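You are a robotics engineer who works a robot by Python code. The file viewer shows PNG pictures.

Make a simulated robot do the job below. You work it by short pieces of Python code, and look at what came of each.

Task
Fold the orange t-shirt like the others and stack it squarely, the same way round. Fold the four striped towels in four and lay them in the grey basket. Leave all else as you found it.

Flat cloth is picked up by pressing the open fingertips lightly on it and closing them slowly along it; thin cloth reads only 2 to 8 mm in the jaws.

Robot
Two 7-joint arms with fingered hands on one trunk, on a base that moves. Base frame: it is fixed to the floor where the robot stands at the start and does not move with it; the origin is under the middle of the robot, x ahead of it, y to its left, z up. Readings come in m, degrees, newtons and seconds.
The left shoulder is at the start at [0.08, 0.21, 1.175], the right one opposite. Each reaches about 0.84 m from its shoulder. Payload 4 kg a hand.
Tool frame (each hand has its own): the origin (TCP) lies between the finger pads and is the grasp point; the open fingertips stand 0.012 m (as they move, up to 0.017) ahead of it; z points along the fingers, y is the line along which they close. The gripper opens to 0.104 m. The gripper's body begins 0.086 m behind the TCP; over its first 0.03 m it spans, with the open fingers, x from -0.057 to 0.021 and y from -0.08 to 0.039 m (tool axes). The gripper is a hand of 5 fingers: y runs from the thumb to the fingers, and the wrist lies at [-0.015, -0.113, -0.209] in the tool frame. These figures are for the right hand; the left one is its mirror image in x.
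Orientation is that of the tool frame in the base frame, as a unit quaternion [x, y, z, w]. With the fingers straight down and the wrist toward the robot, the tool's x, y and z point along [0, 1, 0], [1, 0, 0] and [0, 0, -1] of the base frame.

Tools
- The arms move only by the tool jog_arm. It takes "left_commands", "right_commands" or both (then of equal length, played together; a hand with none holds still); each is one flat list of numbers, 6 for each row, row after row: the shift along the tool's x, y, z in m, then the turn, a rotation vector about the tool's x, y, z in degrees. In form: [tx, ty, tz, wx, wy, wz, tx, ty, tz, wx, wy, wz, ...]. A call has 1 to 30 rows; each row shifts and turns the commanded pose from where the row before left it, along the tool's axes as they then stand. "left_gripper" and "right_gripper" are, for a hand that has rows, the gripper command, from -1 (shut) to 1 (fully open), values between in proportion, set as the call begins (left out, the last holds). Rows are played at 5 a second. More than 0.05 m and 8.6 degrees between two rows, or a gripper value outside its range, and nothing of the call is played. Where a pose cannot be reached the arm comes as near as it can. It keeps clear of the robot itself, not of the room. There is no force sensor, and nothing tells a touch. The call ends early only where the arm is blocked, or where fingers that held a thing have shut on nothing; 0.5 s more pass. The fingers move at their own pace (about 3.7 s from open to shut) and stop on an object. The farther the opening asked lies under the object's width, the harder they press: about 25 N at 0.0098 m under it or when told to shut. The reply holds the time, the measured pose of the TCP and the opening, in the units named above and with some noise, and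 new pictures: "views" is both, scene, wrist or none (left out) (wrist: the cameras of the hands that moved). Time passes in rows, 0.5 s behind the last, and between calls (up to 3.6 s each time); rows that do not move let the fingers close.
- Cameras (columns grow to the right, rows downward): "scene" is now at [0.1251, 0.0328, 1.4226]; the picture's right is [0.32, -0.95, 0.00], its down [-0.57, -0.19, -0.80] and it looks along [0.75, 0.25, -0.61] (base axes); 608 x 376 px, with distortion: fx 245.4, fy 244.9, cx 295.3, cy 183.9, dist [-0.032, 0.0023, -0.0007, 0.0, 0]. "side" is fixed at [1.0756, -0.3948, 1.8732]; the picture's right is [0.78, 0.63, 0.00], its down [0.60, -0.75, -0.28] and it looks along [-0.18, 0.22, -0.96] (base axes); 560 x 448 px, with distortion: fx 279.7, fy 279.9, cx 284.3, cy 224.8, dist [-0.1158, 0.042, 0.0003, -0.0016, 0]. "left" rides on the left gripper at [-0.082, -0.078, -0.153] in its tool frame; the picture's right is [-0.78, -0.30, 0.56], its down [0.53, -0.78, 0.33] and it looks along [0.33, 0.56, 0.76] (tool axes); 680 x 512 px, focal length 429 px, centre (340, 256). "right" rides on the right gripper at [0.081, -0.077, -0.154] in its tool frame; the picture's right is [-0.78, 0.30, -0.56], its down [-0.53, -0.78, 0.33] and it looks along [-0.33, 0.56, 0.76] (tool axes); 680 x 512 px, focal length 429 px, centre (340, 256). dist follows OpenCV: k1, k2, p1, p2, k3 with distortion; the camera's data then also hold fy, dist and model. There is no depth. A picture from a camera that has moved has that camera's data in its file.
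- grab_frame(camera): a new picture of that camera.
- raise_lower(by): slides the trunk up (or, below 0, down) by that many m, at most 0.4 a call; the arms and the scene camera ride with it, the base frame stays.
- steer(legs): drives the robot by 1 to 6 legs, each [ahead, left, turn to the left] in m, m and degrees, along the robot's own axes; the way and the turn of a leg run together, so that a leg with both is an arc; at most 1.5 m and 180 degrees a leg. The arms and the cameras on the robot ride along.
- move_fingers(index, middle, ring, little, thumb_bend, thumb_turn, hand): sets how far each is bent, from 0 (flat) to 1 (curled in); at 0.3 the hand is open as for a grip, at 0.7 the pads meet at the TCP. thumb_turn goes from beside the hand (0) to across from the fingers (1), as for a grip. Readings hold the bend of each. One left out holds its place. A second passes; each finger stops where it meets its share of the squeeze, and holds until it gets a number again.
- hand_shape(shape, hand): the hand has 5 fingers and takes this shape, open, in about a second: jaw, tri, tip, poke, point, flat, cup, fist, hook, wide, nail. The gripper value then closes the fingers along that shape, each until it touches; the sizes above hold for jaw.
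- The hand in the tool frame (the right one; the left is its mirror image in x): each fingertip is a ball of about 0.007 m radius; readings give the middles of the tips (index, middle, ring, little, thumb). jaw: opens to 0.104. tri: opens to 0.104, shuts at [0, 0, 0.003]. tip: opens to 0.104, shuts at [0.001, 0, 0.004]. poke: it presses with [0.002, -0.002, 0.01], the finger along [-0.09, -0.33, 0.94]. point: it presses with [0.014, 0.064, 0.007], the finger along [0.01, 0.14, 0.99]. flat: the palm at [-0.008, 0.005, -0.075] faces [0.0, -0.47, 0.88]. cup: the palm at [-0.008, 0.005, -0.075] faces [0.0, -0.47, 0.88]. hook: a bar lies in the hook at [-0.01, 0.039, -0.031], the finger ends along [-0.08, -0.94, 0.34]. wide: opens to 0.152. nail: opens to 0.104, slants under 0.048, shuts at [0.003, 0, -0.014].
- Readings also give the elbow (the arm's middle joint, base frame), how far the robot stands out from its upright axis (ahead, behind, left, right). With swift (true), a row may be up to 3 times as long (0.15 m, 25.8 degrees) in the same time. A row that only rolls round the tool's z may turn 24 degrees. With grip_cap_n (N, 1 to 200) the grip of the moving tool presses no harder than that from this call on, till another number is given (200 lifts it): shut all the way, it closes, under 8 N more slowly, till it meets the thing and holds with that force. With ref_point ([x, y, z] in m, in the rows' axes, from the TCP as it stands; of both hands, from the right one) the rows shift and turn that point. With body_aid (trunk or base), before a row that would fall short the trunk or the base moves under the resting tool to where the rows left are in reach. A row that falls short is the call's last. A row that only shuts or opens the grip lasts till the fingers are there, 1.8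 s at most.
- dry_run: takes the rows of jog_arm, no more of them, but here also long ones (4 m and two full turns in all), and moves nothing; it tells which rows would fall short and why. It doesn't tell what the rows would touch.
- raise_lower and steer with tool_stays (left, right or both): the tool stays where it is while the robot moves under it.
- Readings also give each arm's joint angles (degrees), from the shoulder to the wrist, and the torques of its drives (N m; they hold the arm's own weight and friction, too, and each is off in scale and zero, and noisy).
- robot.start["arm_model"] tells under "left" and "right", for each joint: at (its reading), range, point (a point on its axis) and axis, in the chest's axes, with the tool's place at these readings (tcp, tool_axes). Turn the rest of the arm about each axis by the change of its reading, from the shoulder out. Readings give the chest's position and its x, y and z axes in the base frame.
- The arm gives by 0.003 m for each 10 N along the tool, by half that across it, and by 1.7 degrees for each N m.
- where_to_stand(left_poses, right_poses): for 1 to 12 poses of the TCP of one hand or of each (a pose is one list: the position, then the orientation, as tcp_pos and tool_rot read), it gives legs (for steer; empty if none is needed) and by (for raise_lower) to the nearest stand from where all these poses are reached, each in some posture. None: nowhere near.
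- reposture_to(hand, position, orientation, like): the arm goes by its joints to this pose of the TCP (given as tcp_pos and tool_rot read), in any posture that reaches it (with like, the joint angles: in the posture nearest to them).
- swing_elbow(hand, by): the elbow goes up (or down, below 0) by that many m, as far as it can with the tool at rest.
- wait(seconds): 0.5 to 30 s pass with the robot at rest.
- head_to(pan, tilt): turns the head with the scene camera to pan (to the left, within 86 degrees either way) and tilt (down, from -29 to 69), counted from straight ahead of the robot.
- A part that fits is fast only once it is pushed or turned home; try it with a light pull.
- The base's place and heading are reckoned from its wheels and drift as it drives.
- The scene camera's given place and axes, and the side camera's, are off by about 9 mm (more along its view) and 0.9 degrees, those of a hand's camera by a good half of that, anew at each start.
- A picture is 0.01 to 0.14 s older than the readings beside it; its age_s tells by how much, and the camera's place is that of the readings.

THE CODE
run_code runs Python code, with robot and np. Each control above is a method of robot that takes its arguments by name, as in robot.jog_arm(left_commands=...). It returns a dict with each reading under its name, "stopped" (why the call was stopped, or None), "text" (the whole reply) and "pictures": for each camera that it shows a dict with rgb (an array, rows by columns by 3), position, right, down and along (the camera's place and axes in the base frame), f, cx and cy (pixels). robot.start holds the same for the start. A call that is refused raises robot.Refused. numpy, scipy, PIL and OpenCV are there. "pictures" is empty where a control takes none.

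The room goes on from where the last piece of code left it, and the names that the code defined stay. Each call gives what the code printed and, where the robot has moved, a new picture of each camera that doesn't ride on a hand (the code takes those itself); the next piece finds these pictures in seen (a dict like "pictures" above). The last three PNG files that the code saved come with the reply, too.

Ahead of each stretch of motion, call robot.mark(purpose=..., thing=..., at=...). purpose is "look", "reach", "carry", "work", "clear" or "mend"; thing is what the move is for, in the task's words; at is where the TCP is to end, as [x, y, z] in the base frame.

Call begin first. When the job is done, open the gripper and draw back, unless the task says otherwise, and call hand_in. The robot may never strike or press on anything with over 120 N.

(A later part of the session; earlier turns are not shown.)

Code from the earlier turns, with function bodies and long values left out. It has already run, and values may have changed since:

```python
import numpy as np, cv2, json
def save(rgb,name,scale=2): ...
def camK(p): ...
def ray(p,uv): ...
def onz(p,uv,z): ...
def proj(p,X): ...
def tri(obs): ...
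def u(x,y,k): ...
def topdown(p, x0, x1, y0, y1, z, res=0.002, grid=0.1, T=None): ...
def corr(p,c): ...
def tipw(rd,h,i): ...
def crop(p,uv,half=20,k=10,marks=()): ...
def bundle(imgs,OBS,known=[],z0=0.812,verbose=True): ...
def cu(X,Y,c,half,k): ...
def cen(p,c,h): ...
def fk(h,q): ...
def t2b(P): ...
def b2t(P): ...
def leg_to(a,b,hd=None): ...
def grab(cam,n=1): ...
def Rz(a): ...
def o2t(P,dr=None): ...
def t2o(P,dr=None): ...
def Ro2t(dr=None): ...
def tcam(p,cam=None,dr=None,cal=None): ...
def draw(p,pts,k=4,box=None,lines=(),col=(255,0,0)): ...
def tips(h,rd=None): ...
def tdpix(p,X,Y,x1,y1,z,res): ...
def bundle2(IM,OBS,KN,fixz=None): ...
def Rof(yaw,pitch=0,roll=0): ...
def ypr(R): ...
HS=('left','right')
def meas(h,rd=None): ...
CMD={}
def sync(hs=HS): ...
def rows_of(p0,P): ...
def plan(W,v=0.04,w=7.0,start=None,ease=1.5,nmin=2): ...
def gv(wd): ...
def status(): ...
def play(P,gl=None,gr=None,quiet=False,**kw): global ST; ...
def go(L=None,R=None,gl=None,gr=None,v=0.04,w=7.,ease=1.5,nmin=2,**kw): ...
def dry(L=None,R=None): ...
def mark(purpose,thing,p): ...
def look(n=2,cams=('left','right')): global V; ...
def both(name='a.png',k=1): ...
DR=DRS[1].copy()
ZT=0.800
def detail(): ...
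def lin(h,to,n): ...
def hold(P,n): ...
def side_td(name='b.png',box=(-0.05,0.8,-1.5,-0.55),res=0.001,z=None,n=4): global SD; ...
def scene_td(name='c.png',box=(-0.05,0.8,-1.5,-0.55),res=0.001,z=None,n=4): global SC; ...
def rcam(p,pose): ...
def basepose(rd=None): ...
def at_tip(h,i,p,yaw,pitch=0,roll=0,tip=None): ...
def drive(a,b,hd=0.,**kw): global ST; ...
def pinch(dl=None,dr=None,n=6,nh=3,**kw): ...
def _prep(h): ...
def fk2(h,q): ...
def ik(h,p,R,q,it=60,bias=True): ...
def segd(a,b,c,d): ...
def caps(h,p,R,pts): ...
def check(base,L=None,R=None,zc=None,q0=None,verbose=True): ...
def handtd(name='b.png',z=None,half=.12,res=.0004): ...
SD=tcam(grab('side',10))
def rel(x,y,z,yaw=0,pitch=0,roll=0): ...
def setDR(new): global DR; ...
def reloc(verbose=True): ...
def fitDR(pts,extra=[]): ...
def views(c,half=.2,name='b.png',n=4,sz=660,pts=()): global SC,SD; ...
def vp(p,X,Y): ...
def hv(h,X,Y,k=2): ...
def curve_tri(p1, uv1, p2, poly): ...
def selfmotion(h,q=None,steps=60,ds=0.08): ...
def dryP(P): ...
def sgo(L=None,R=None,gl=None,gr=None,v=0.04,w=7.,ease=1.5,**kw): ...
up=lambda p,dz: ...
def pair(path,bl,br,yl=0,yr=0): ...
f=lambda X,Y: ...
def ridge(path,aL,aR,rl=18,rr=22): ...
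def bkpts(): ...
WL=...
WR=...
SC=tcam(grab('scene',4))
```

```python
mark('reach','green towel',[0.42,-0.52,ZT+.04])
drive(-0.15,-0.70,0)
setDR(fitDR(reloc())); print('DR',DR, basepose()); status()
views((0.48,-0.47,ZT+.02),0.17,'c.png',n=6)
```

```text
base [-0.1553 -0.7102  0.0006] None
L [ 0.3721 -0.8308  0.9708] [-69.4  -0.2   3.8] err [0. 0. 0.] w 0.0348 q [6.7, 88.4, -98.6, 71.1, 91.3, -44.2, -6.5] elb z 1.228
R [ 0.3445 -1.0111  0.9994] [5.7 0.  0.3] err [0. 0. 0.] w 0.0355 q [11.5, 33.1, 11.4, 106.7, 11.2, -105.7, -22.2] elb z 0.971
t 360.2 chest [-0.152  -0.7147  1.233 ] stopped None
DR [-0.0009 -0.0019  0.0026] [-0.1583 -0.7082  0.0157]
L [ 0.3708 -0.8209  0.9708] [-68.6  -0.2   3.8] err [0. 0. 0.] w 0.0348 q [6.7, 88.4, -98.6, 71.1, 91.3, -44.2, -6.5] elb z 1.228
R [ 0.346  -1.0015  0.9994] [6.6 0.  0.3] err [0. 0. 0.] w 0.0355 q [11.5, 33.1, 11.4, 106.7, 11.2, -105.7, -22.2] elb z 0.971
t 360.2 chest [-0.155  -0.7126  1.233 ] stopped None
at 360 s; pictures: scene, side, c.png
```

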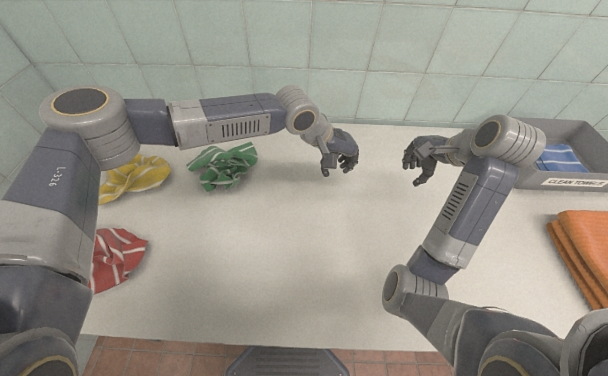

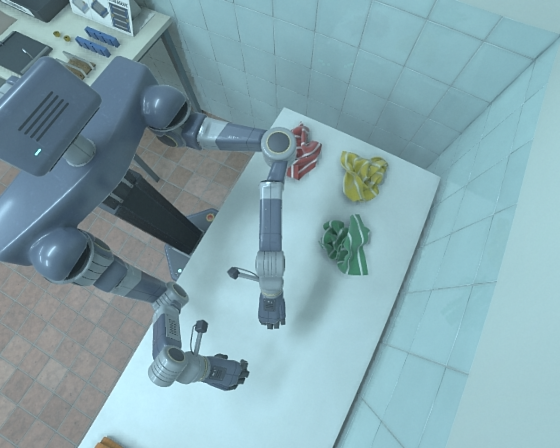

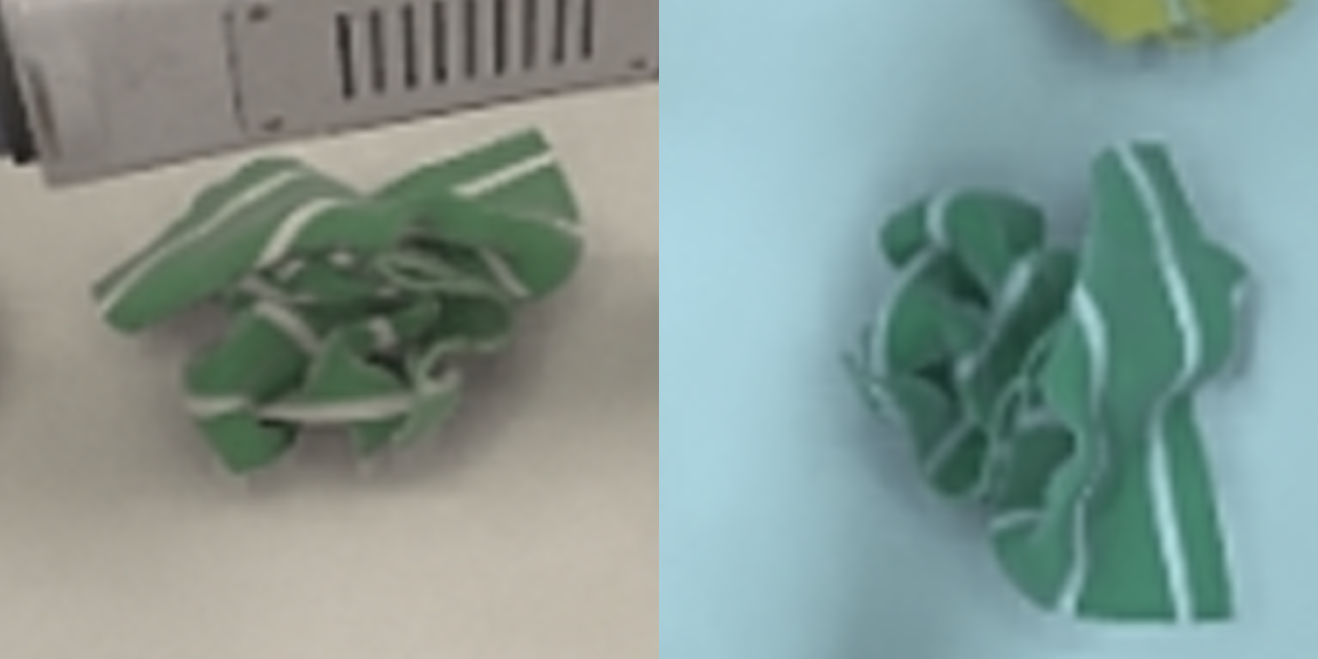

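```python
sgo(L=[[0.36,-0.68,ZT+.14,-35,3,0],[0.365,-0.545,ZT+.085,-5,0,0]],v=.035)
look(3); save(draw(V['left'],[],2),'a.png',1)
views((0.46,-0.49,ZT+.02),0.12,'c.png',n=6)
```

```text
L [ 0.3653 -0.5439  0.8848] [-5.1  0.2 -0.2] err [ 0.3  1.1 -0.2] w 0.0348 q [45.8, 80.0, -111.3, 98.7, 39.2, -51.5, 69.7] elb z 1.189
R [ 0.3461 -0.9998  0.9997] [6.6 0.1 0.2] err [0.1 1.7 0.3] w 0.0355 q [11.5, 33.0, 11.4, 106.6, 11.2, -105.6, -22.2] elb z 0.971
t 363.4 chest [-0.1551 -0.7107  1.2333] stopped None
at 363 s; pictures: scene, side, a.png, c.png
```

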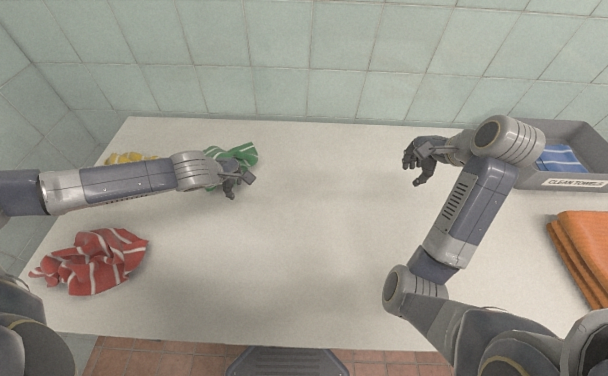

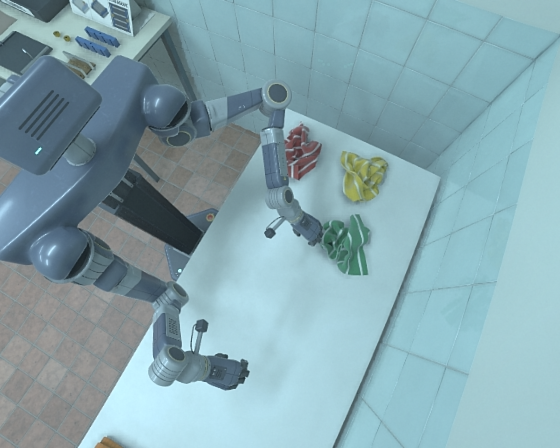

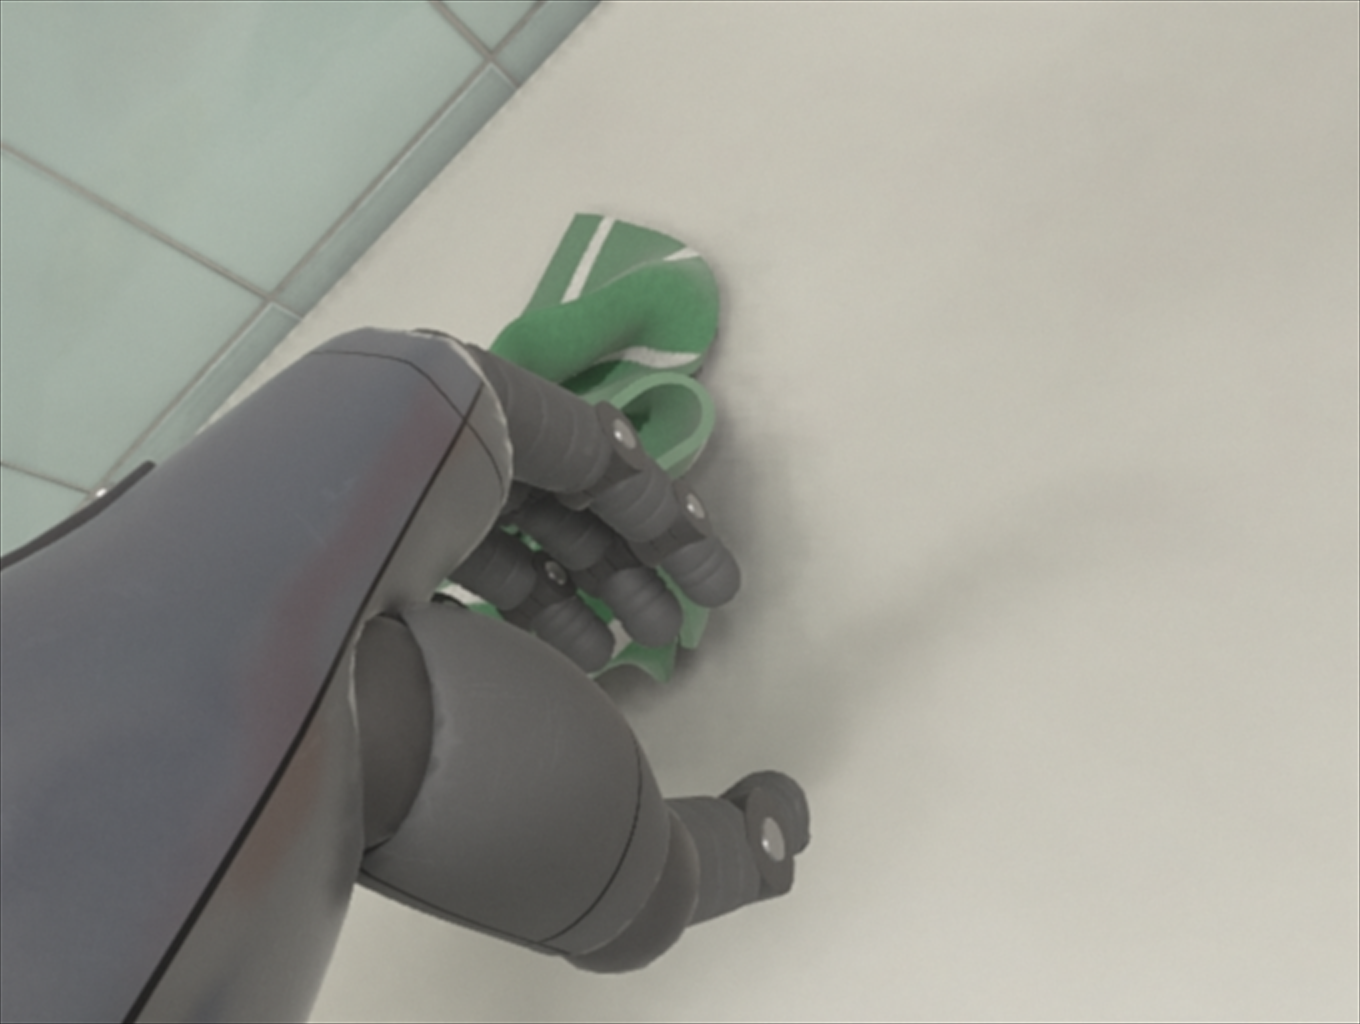

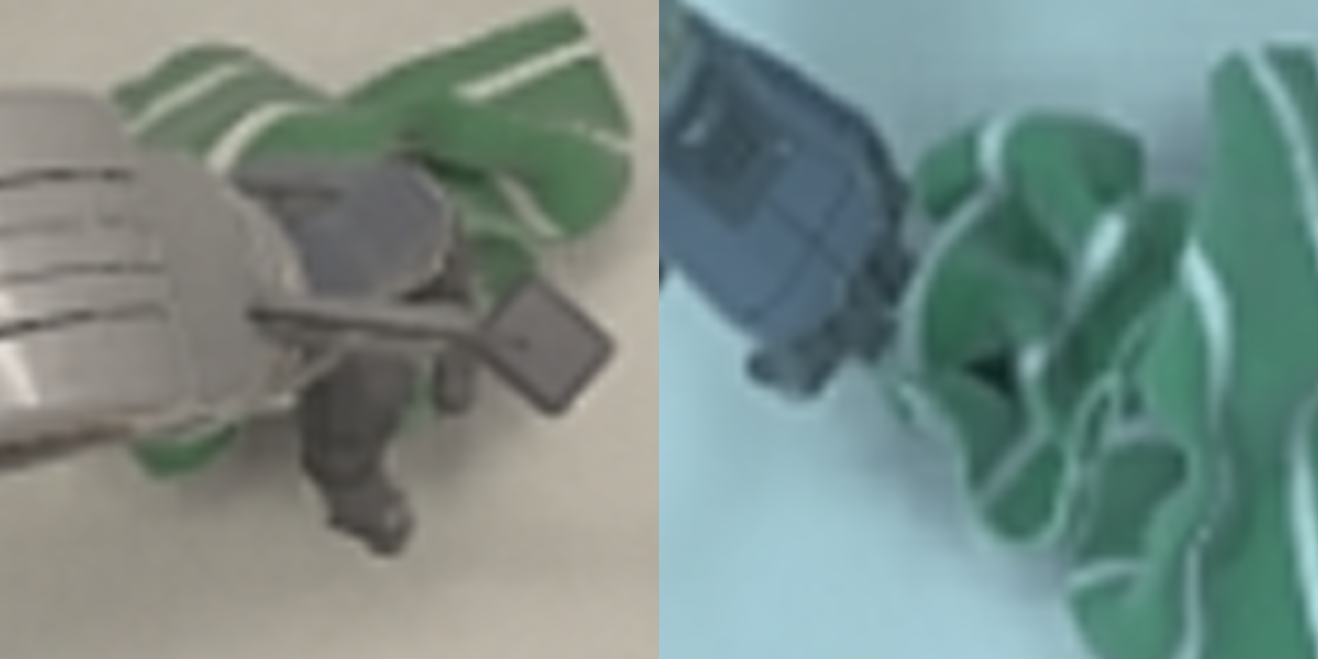

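```python
def boxed(p,c,half,x0,sz=660):
    q=dict(p); uv=proj(p,np.array(c,float)); hp=int(half*p['f']/np.linalg.norm(np.array(c)-p['position'])); q['k']=sz/(2*hp)
    q['box']=(int(uv[0])-hp,int(uv[1])-hp,int(uv[0])+hp,int(uv[1])+hp); q['x0']=x0; return q
S0=boxed(SC,(0.48,-0.47,ZT+.02),.17,0); D0=boxed(SD,(0.48,-0.47,ZT+.02),.17,659)
print(tri([vp(S0,393,442),hv('left',695,648)]),tri([vp(S0,393,442),vp(D0,843,353)]),tri([hv('left',695,648),vp(D0,843,353)]))
print(tri([vp(S0,362,457),hv('left',668,683)]))
print('stripe end',tri([vp(S0,455,378),vp(D0,885,405)]), tri([vp(S0,452,400),vp(D0,872,400)]))
save(draw(V['left'],[],8,(280,250,400,360)),'a.png',1)
p=seen['scene']; 
```

```text
(array([ 0.4186, -0.5095,  0.8138]), [0.0029, 0.0029]) (array([ 0.4148, -0.512 ,  0.8224]), [0.0019, 0.0019]) (array([ 0.4152, -0.5125,  0.8156]), [0.0004, 0.0004])
(array([ 0.4214, -0.4901,  0.7988]), [0.0013, 0.0013])
stripe end (array([ 0.4443, -0.5335,  0.8346]), [0.0022, 0.0022]) (array([ 0.4379, -0.5319,  0.8261]), [0.0021, 0.0021])
at 363 s; pictures: a.png
```

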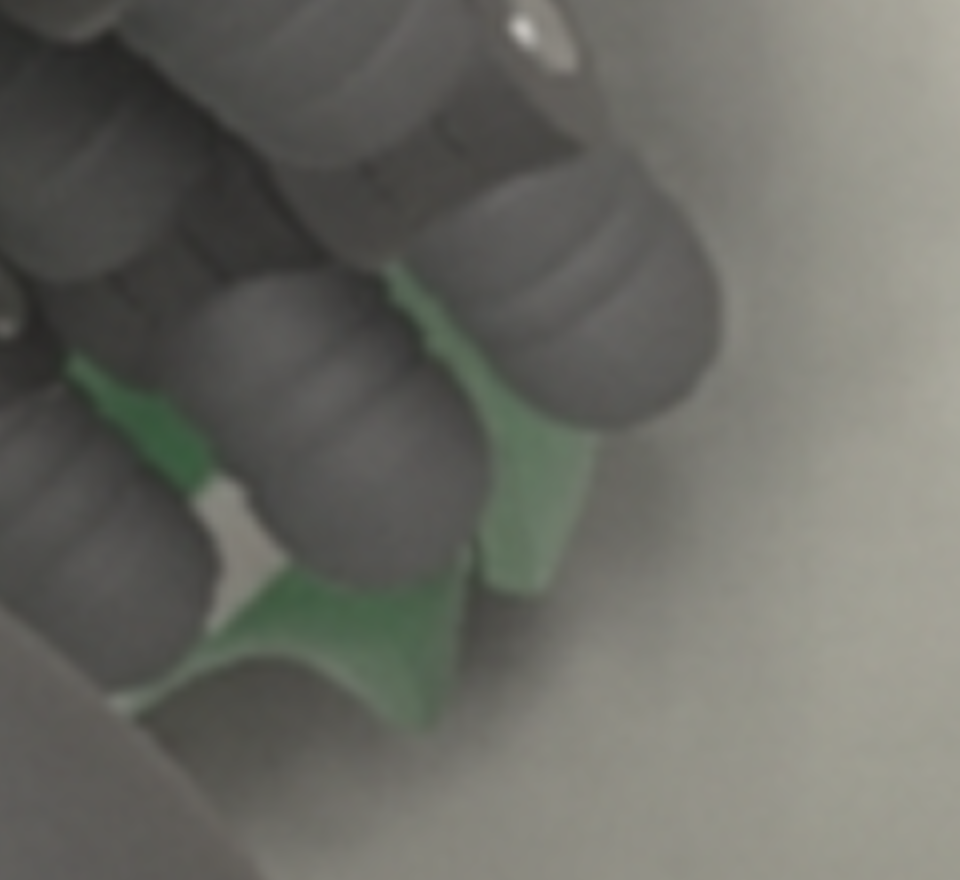

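```python
for nm,a,b in [('B',(93,290),(1166,143)),('stripe1 end',(104,310),(1127,145)),('fold',(128,333),(1095,165)),('stripe2 end',(266,259),(1078,285)),('bulge',(200,200),(1246,270)),('stripe1 top',(295,175),(1190,365))]:
    print(nm,tri([vp(S0,*a),vp(D0,*b)]))
GL=[0.522,-0.378,ZT+.012,-70,2,0]
W=[[0.40,-0.49,ZT+.11,-25,0,0],[0.49,-0.395,ZT+.095,-62,2,0],up(GL,.045),GL]
q=check(basepose()*[1,1,57.3],L=W)
```

```text
B (array([ 0.519 , -0.3315,  0.8025]), [0.0009, 0.0009])
stripe1 end (array([ 0.5005, -0.3448,  0.8089]), [0.001, 0.001])
fold (array([ 0.49  , -0.3594,  0.804 ]), [0.0, 0.0])
stripe2 end (array([ 0.5034, -0.437 ,  0.8471]), [0.0003, 0.0003])
bulge (array([ 0.5821, -0.3738,  0.8044]), [0.0018, 0.0018])
stripe1 top (array([ 0.5696, -0.4396,  0.8372]), [0.0059, 0.0059])
0 l err 0.000 lim j6  44 d 0.41 elbz 1.02 body 0.34 | 
1 l err 0.000 lim j4  14 d 0.59 elbz 1.11 body 0.48 | 
2 l err 0.305 lim j4   0 d 0.60 elbz 1.20 body 0.52 | 
3 l err 0.341 lim j4   0 d 0.60 elbz 1.19 body 0.52 |
at 363 s; pictures: none, as the robot has not moved
```

```python
GL=[0.524,-0.374,ZT+.0125,-62,4,12]
W=[[0.40,-0.49,ZT+.11,-25,0,4],[0.495,-0.39,ZT+.095,-56,3,12],up(GL,.045)]
q=check(basepose()*[1,1,57.3],L=W+[GL])
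mark('reach','green towel corner',GL)
sgo(L=W,gl=.05,v=.03)
look(2); 
c=CMD['left']; im=topdown(V['left'],.42,.62,-.48,-.28,ZT+.008,res=.00025,grid=.05)
for t in tips('left'): cv2.circle(im,(int((-.28-t[1])/.00025),int((.62-t[0])/.00025)),28,(0,0,255),1,cv2.LINE_AA)
save(im,'b.png',1); print(tips('left'))
```

```text
0 l err 0.000 lim j6  44 d 0.40 elbz 1.01 body 0.33 | 
1 l err 0.000 lim j4  42 d 0.54 elbz 1.05 body 0.46 | 
2 l err 0.000 lim j4   6 d 0.60 elbz 1.11 body 0.51 | 
3 l err 0.226 lim j4   0 d 0.60 elbz 1.14 body 0.52 | 
L [ 0.5245 -0.372   0.8566] [-61.9   4.   11.9] err [ 0.5  2.  -0.9] w 0.0475 q [29.2, 71.7, -81.0, 12.8, 121.3, -61.3, -100.2] elb z 1.136
R [ 0.3461 -0.9995  0.9998] [6.6 0.1 0.2] err [0.1 1.9 0.4] w 0.0355 q [11.5, 33.1, 11.5, 106.7, 11.2, -105.7, -22.2] elb z 0.971
t 366.7 chest [-0.1546 -0.7103  1.2328] stopped None
[[ 0.5358 -0.4035  0.854 ]
 [ 0.5491 -0.3945  0.8574]
 [ 0.5646 -0.387   0.8649]
 [ 0.5752 -0.3836  0.8785]
 [ 0.51   -0.3432  0.8508]]
at 367 s; pictures: scene, side, b.png
```

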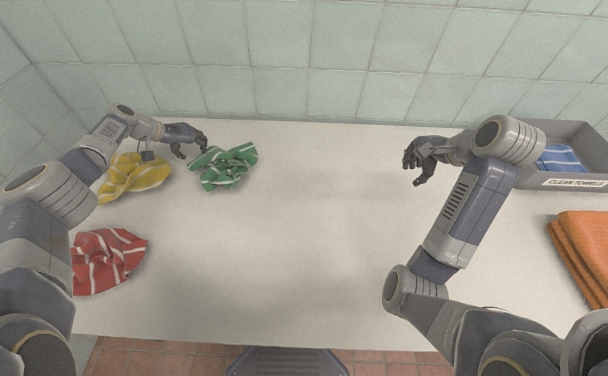

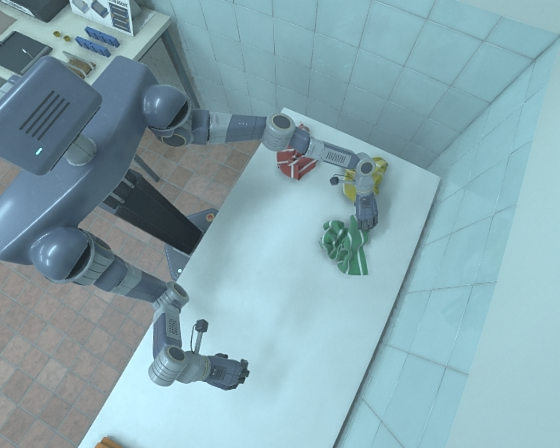

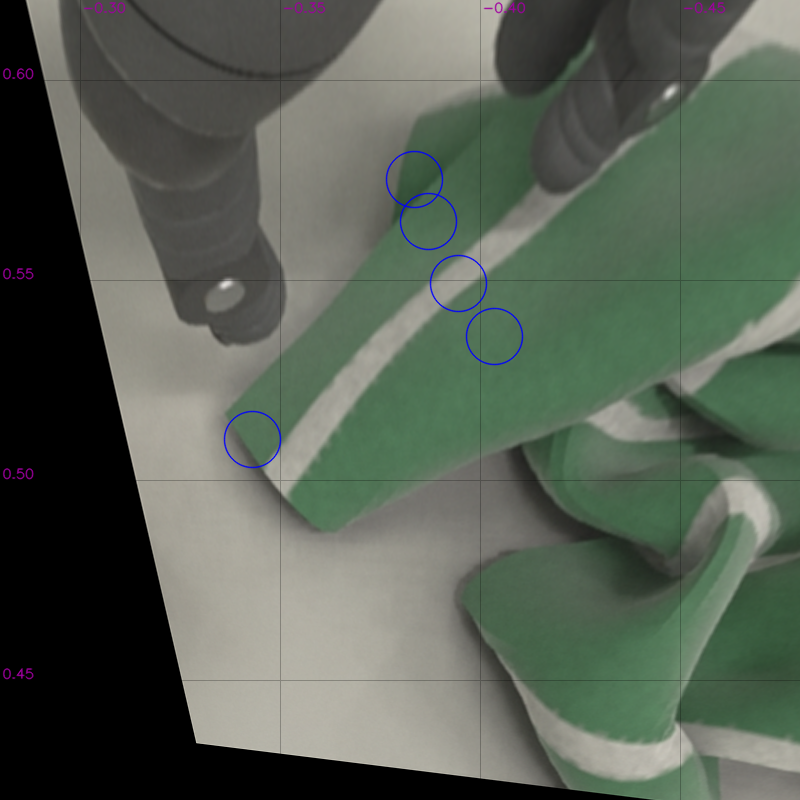

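```python
GL=[0.527,-0.381,ZT+.0135,-52,4,17]
q=check(basepose()*[1,1,57.3],L=[GL])
sgo(L=[GL],v=.012,quiet=True)
pinch(0,None,n=8,nh=2,quiet=True)
sgo(L=[[0.52,-0.39,ZT+.07,-50,6,15]],v=.02)
look(2); save(draw(V['left'],tips('left'),1.5),'a.png',1)
```

```text
0 l err 0.000 lim j4  24 d 0.58 elbz 1.05 body 0.50 | 
L [ 0.52   -0.3896  0.8692] [-50.2   6.1  14.9] err [-0.   0.4 -0.8] w 0.003 q [42.7, 71.8, -93.1, 42.5, 116.1, -40.1, -74.9] elb z 1.14
R [ 0.3462 -0.9996  0.9999] [6.6 0.1 0.2] err [0.2 1.9 0.5] w 0.0355 q [11.5, 33.1, 11.5, 106.7, 11.2, -105.7, -22.2] elb z 0.971
t 374.4 chest [-0.1547 -0.7102  1.2328] stopped None
at 374 s; pictures: scene, side, a.png
```

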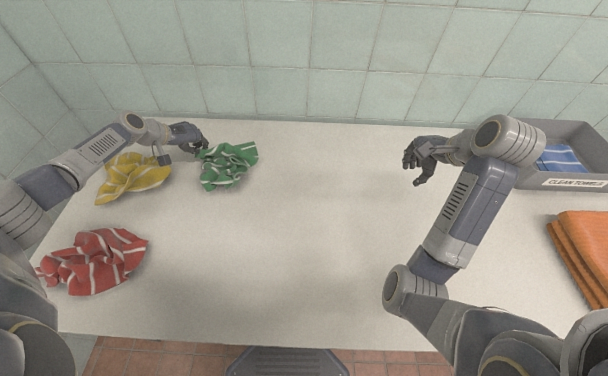

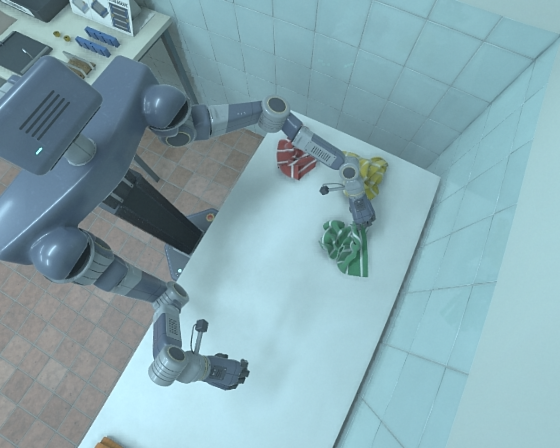

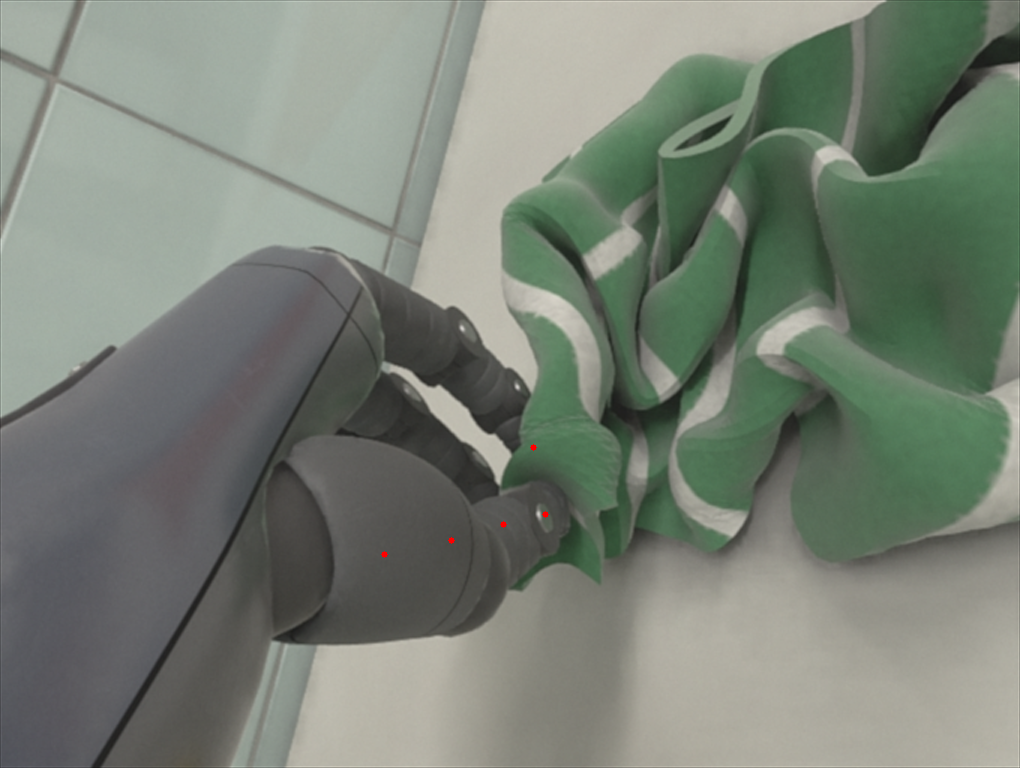

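```python
WL=[[0.49,-0.45,ZT+.2,-40,15,8],[0.43,-0.57,ZT+.33,-25,26,2],[0.38,-0.68,ZT+.38,-15,30,0]]
WR=[[0.36,-0.98,ZT+.19,8,0,20],[0.37,-0.94,ZT+.17,10,0,45],[0.38,-0.90,ZT+.15,12,0,68]]
q=check(basepose()*[1,1,57.3],L=WL,R=WR)
mark('carry','green towel',WL[-1])
sgo(L=WL,R=WR,v=.03)
```

```text
0 l err 0.000 lim j6  49 d 0.47 elbz 1.04 body 0.39 | r err 0.000 lim j6  24 d 0.38 elbz 0.99 body 0.30 | gap 0.300
1 l err 0.000 lim j6  40 d 0.34 elbz 1.04 body 0.26 | r err 0.000 lim j6  31 d 0.43 elbz 0.98 body 0.36 | gap 0.300
2 l err 0.000 lim j6  24 d 0.30 elbz 1.06 body 0.19 | r err 0.000 lim j6  30 d 0.49 elbz 0.97 body 0.41 | gap 0.275
L [ 0.38   -0.6795  1.1794] [-14.8  30.   -0.2] err [ 0.   0.5 -0.6] w 0.0027 q [18.5, 65.4, -51.7, 113.0, 20.7, -88.7, 41.6] elb z 1.097
R [ 0.3803 -0.8997  0.9497] [12.   0.  67.9] err [ 0.3  0.3 -0.3] w 0.0355 q [7.6, 34.1, 35.8, 65.6, 53.9, -102.5, -13.5] elb z 0.976
t 380.0 chest [-0.1548 -0.7112  1.233 ] stopped None
at 380 s; pictures: scene, side
```

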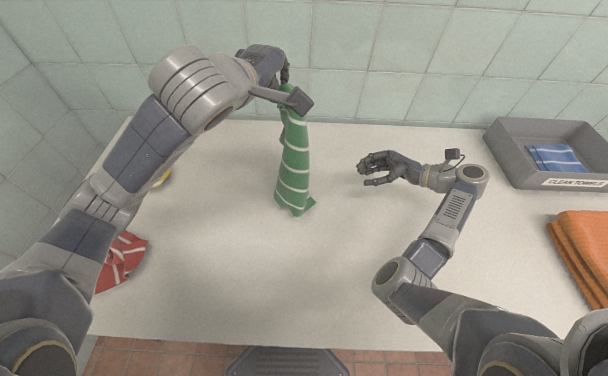

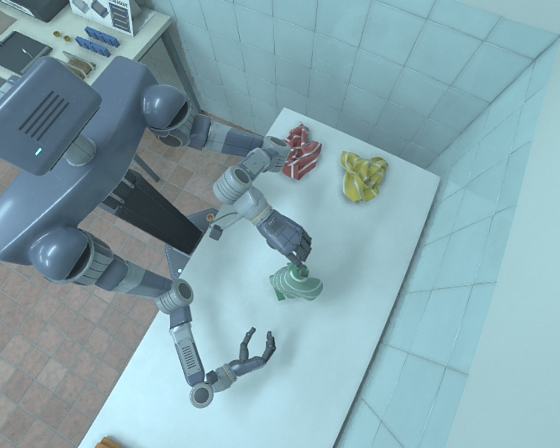

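```python
look(1); save(np.hstack([draw(V[h],tips(h),1) for h in HS]),'a.png',1)
views((0.39,-0.68,ZT+.15),0.25,'c.png',n=2)
```

```text
at 385 s; pictures: a.png, c.png
```

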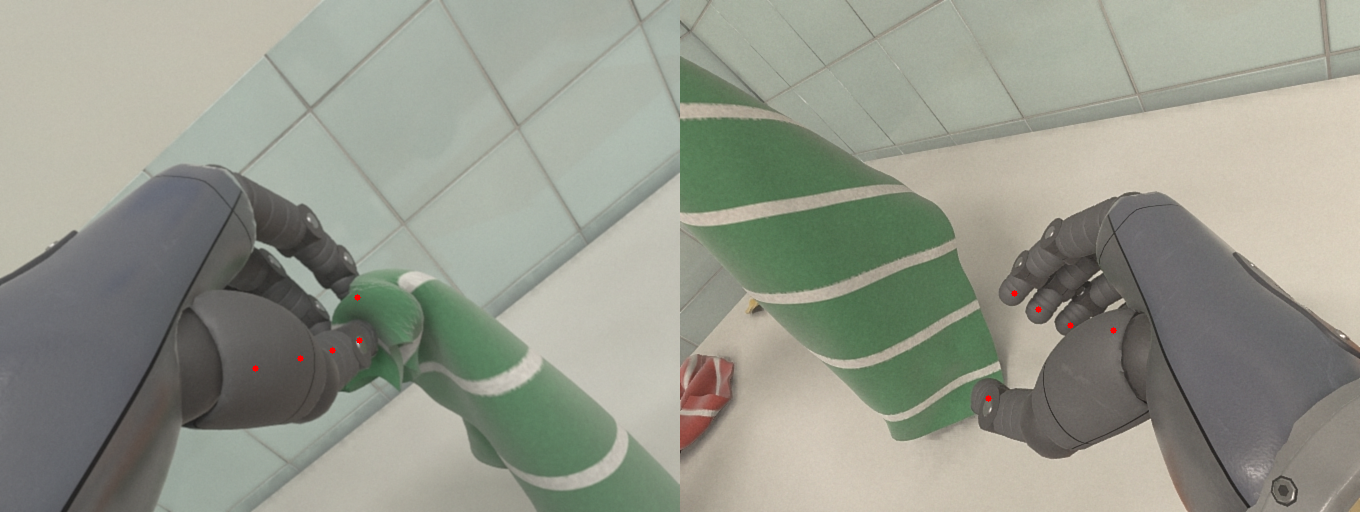

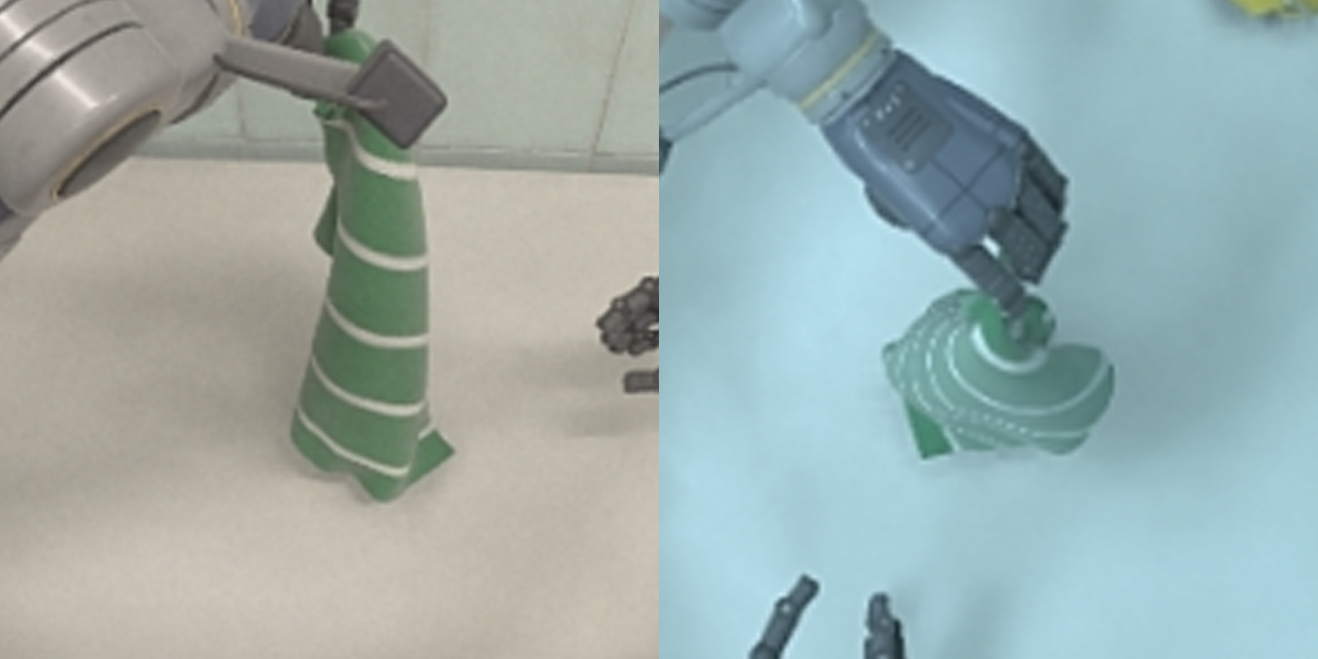

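```python
views((0.39,-0.68,ZT+.2),0.1,'c.png',n=8)
look(3); save(draw(V['left'],[],3,(300,240,680,512)),'a.png',1)
print(SD['position'],SC['position'],V['left']['position'])
```

```text
[ 0.4063 -0.7905  1.8797] [-0.0381 -0.7197  1.4497] [ 0.2342 -0.7155  1.2737]
at 385 s; pictures: c.png, a.png
```

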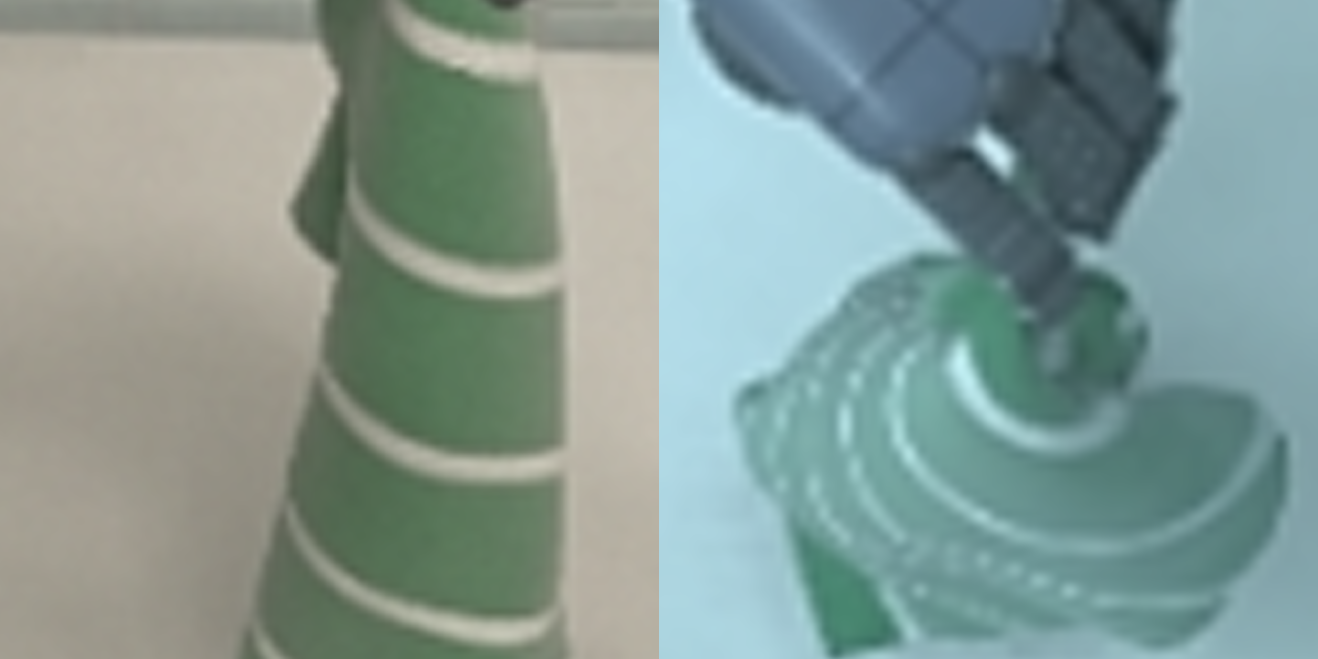

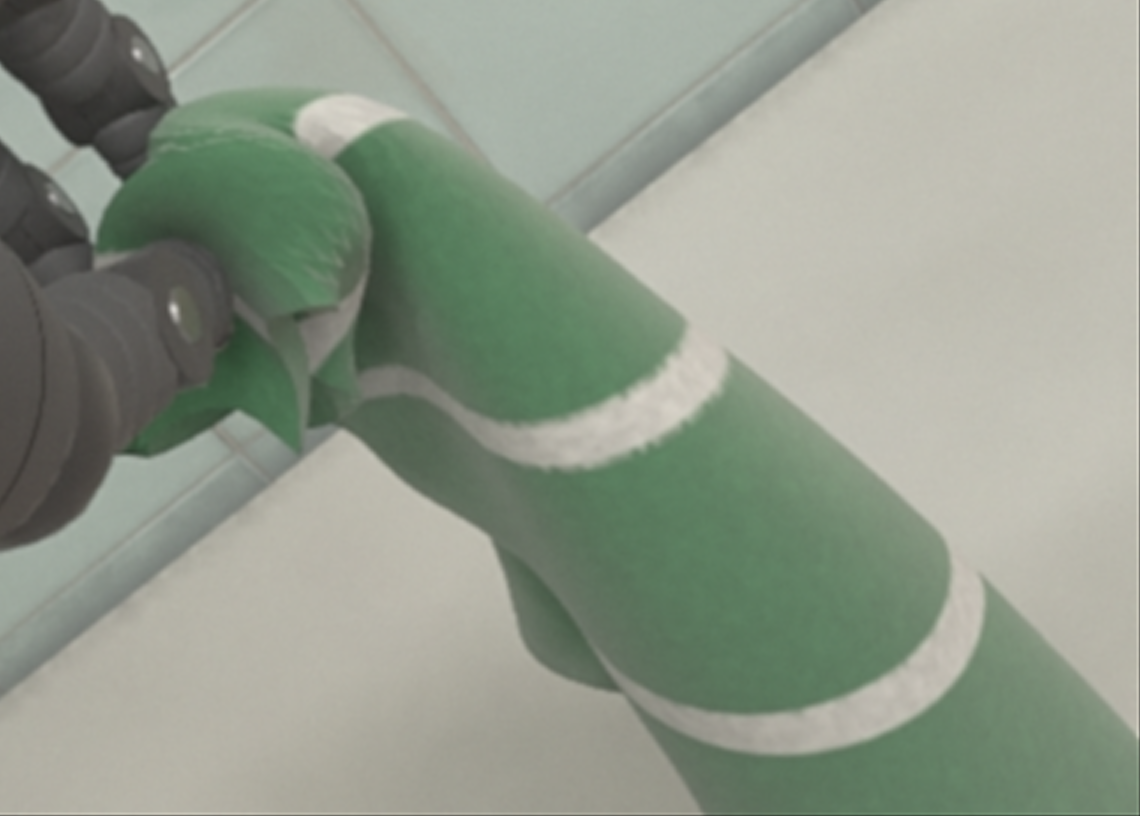

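```python
WL=[[0.39,-0.665,ZT+.385,25,18,-22],[0.40,-0.65,ZT+.39,68,0,-45]]
q=check(basepose()*[1,1,57.3],L=WL,R=[CMD['right']]*2)
mark('work','green towel',WL[-1])
sgo(L=WL,v=.03,w=6)
```

```text
0 l err 0.000 lim j6  11 d 0.34 elbz 1.04 body 0.21 | r err 0.000 lim j6  28 d 0.49 elbz 0.97 body 0.41 | gap 0.268
1 l err 0.000 lim j6  32 d 0.37 elbz 1.10 body 0.22 | r err 0.000 lim j6  30 d 0.49 elbz 0.97 body 0.41 | gap 0.098
L [ 0.4002 -0.6494  1.1892] [ 67.8  -0.  -45. ] err [ 0.2  0.6 -0.8] w 0.002 q [13.6, 92.9, -72.6, 98.7, 36.2, -115.6, 145.7] elb z 1.243
R [ 0.3803 -0.8998  0.9497] [12.   0.1 68. ] err [ 0.3  0.2 -0.3] w 0.0355 q [7.4, 34.2, 36.4, 65.4, 53.6, -102.5, -13.8] elb z 0.977
t 388.4 chest [-0.1548 -0.7114  1.234 ] stopped None
at 389 s; pictures: scene, side
```

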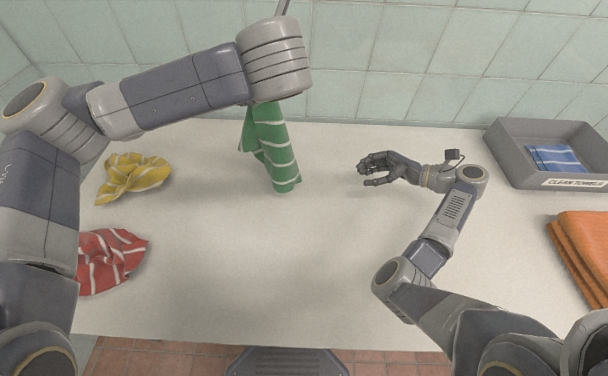

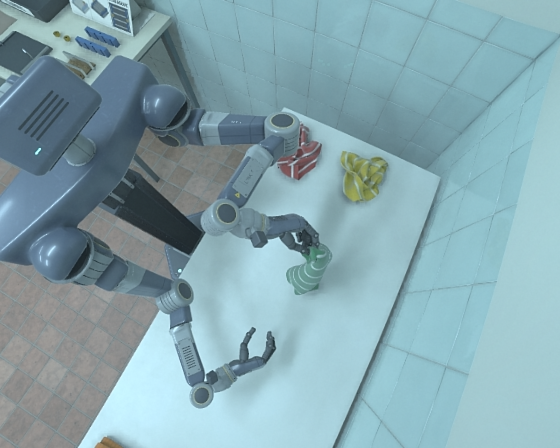

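```python
look(1); save(np.hstack([draw(V[h],tips(h),1) for h in HS]),'a.png',1)
views((0.40,-0.65,ZT+.15),0.2,'c.png',n=2)
```

```text
at 390 s; pictures: a.png, c.png
```

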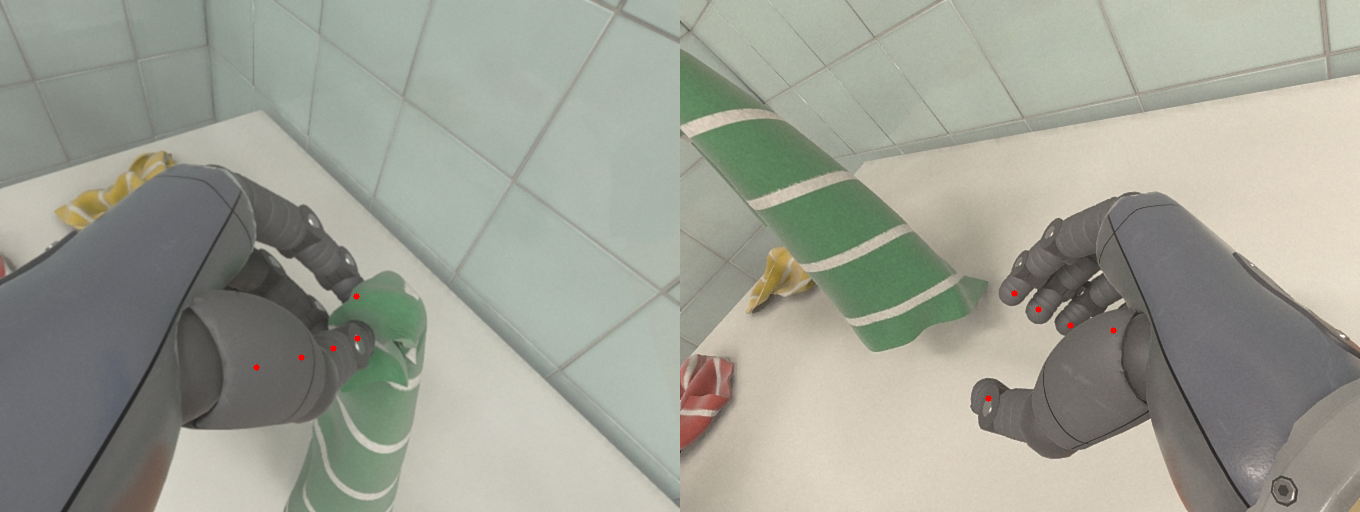

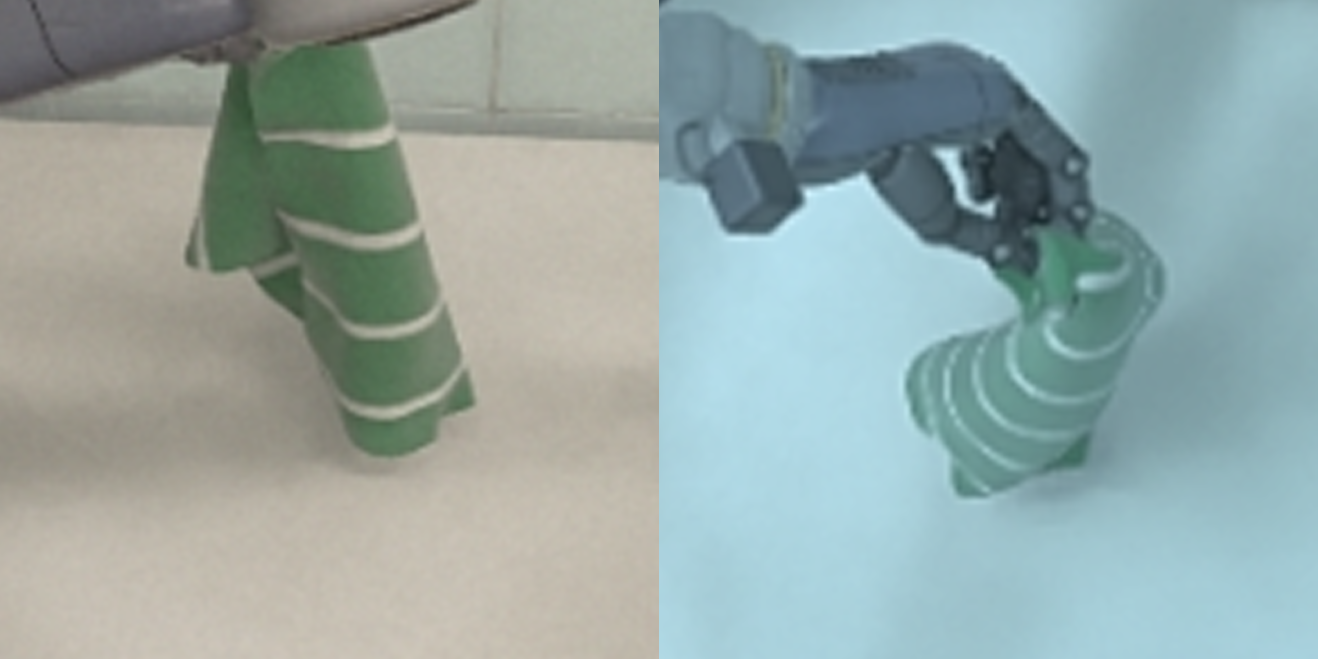

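```python
look(3); views((0.40,-0.65,ZT+.15),0.2,'c.png',n=4)
print('C',tri([vp(SC,473,404),hv('right',308,286,1)]),tri([vp(SD,1087,463),hv('right',308,286,1)]))
print('stripe end',tri([vp(SC,467,365),hv('right',283,275,1)]))
print('near lobe',tri([vp(SC,385,457),hv('right',197,351,1)]),tri([vp(SD,908,400),hv('right',197,351,1)]))
print('mid lobe',tri([vp(SC,437,440),hv('right',262,322,1)]),tri([vp(SD,965,495),hv('right',285,315,1)]))
save(draw(V['right'],[],5,(140,220,340,380)),'a.png',1)
```

```text
C (array([ 0.4557, -0.7345,  0.8354]), [0.0141, 0.0141]) (array([ 0.4943, -0.6757,  0.7975]), [0.0015, 0.0015])
stripe end (array([ 0.4534, -0.73  ,  0.8688]), [0.0059, 0.0059])
near lobe (array([ 0.3676, -0.6792,  0.87  ]), [0.0011, 0.0011]) (array([ 0.3684, -0.7007,  0.8836]), [0.0022, 0.0022])
mid lobe (array([ 0.4115, -0.71  ,  0.8432]), [0.0093, 0.0093]) (array([ 0.4296, -0.7357,  0.8515]), [0.0, 0.0])
at 390 s; pictures: c.png, a.png
```

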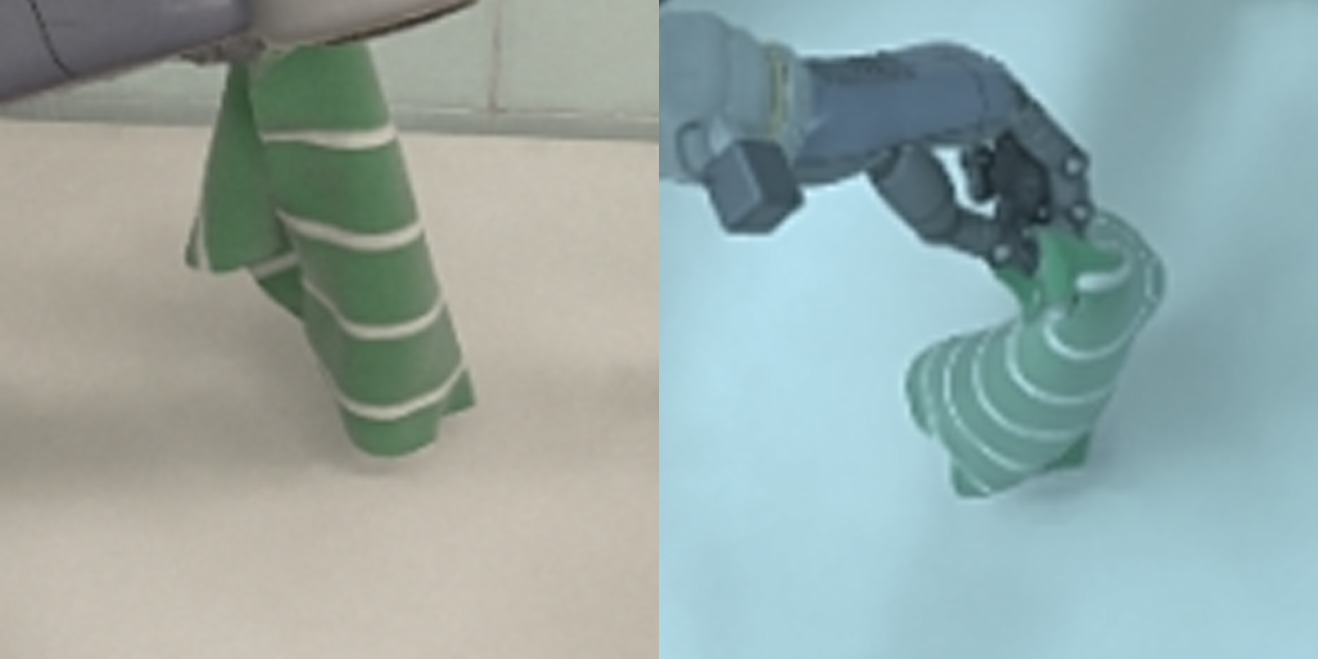

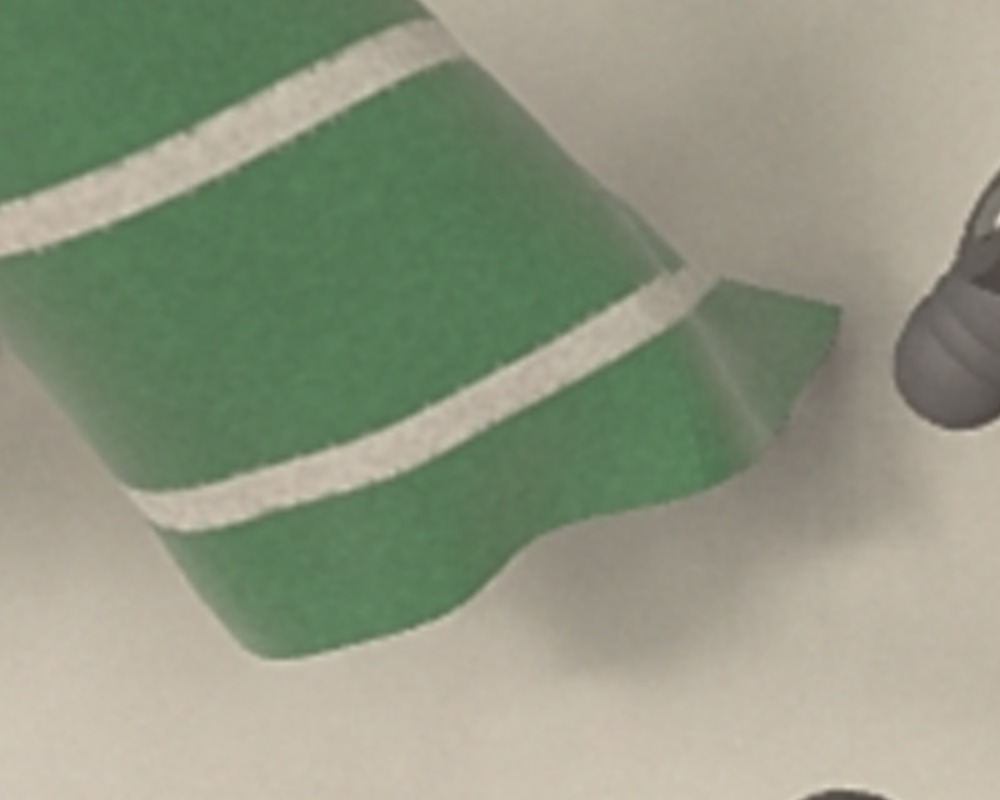

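```python
WL=[[0.395,-0.655,ZT+.41,25,20,-22],[0.39,-0.66,ZT+.42,-25,30,0],[0.385,-0.665,ZT+.42,-78,25,10]]
q=check(basepose()*[1,1,57.3],L=WL,R=[CMD['right']]*3)
sgo(L=WL,v=.03,w=6.5)
```

```text
0 l err 0.000 lim j6  14 d 0.34 elbz 1.22 body 0.21 | r err 0.000 lim j6  28 d 0.49 elbz 0.97 body 0.41 | gap 0.293
1 l err 0.000 lim j6  37 d 0.32 elbz 1.14 body 0.23 | r err 0.000 lim j6  30 d 0.49 elbz 0.97 body 0.41 | gap 0.300
2 l err 0.000 lim j6  35 d 0.43 elbz 1.14 body 0.29 | r err 0.000 lim j6  30 d 0.49 elbz 0.97 body 0.41 | gap 0.300
L [ 0.3852 -0.664   1.2202] [-78.   25.1  10. ] err [0.2 1.  0.2] w 0.0013 q [39.0, 88.8, -60.8, 82.9, 112.7, -61.9, -38.0] elb z 1.217
R [ 0.3802 -0.8996  0.9497] [12.   0.  67.9] err [ 0.2  0.4 -0.3] w 0.0355 q [7.4, 34.2, 36.4, 65.7, 53.6, -102.7, -13.6] elb z 0.975
t 395.1 chest [-0.1547 -0.7108  1.2324] stopped None
at 395 s; pictures: scene, side
```

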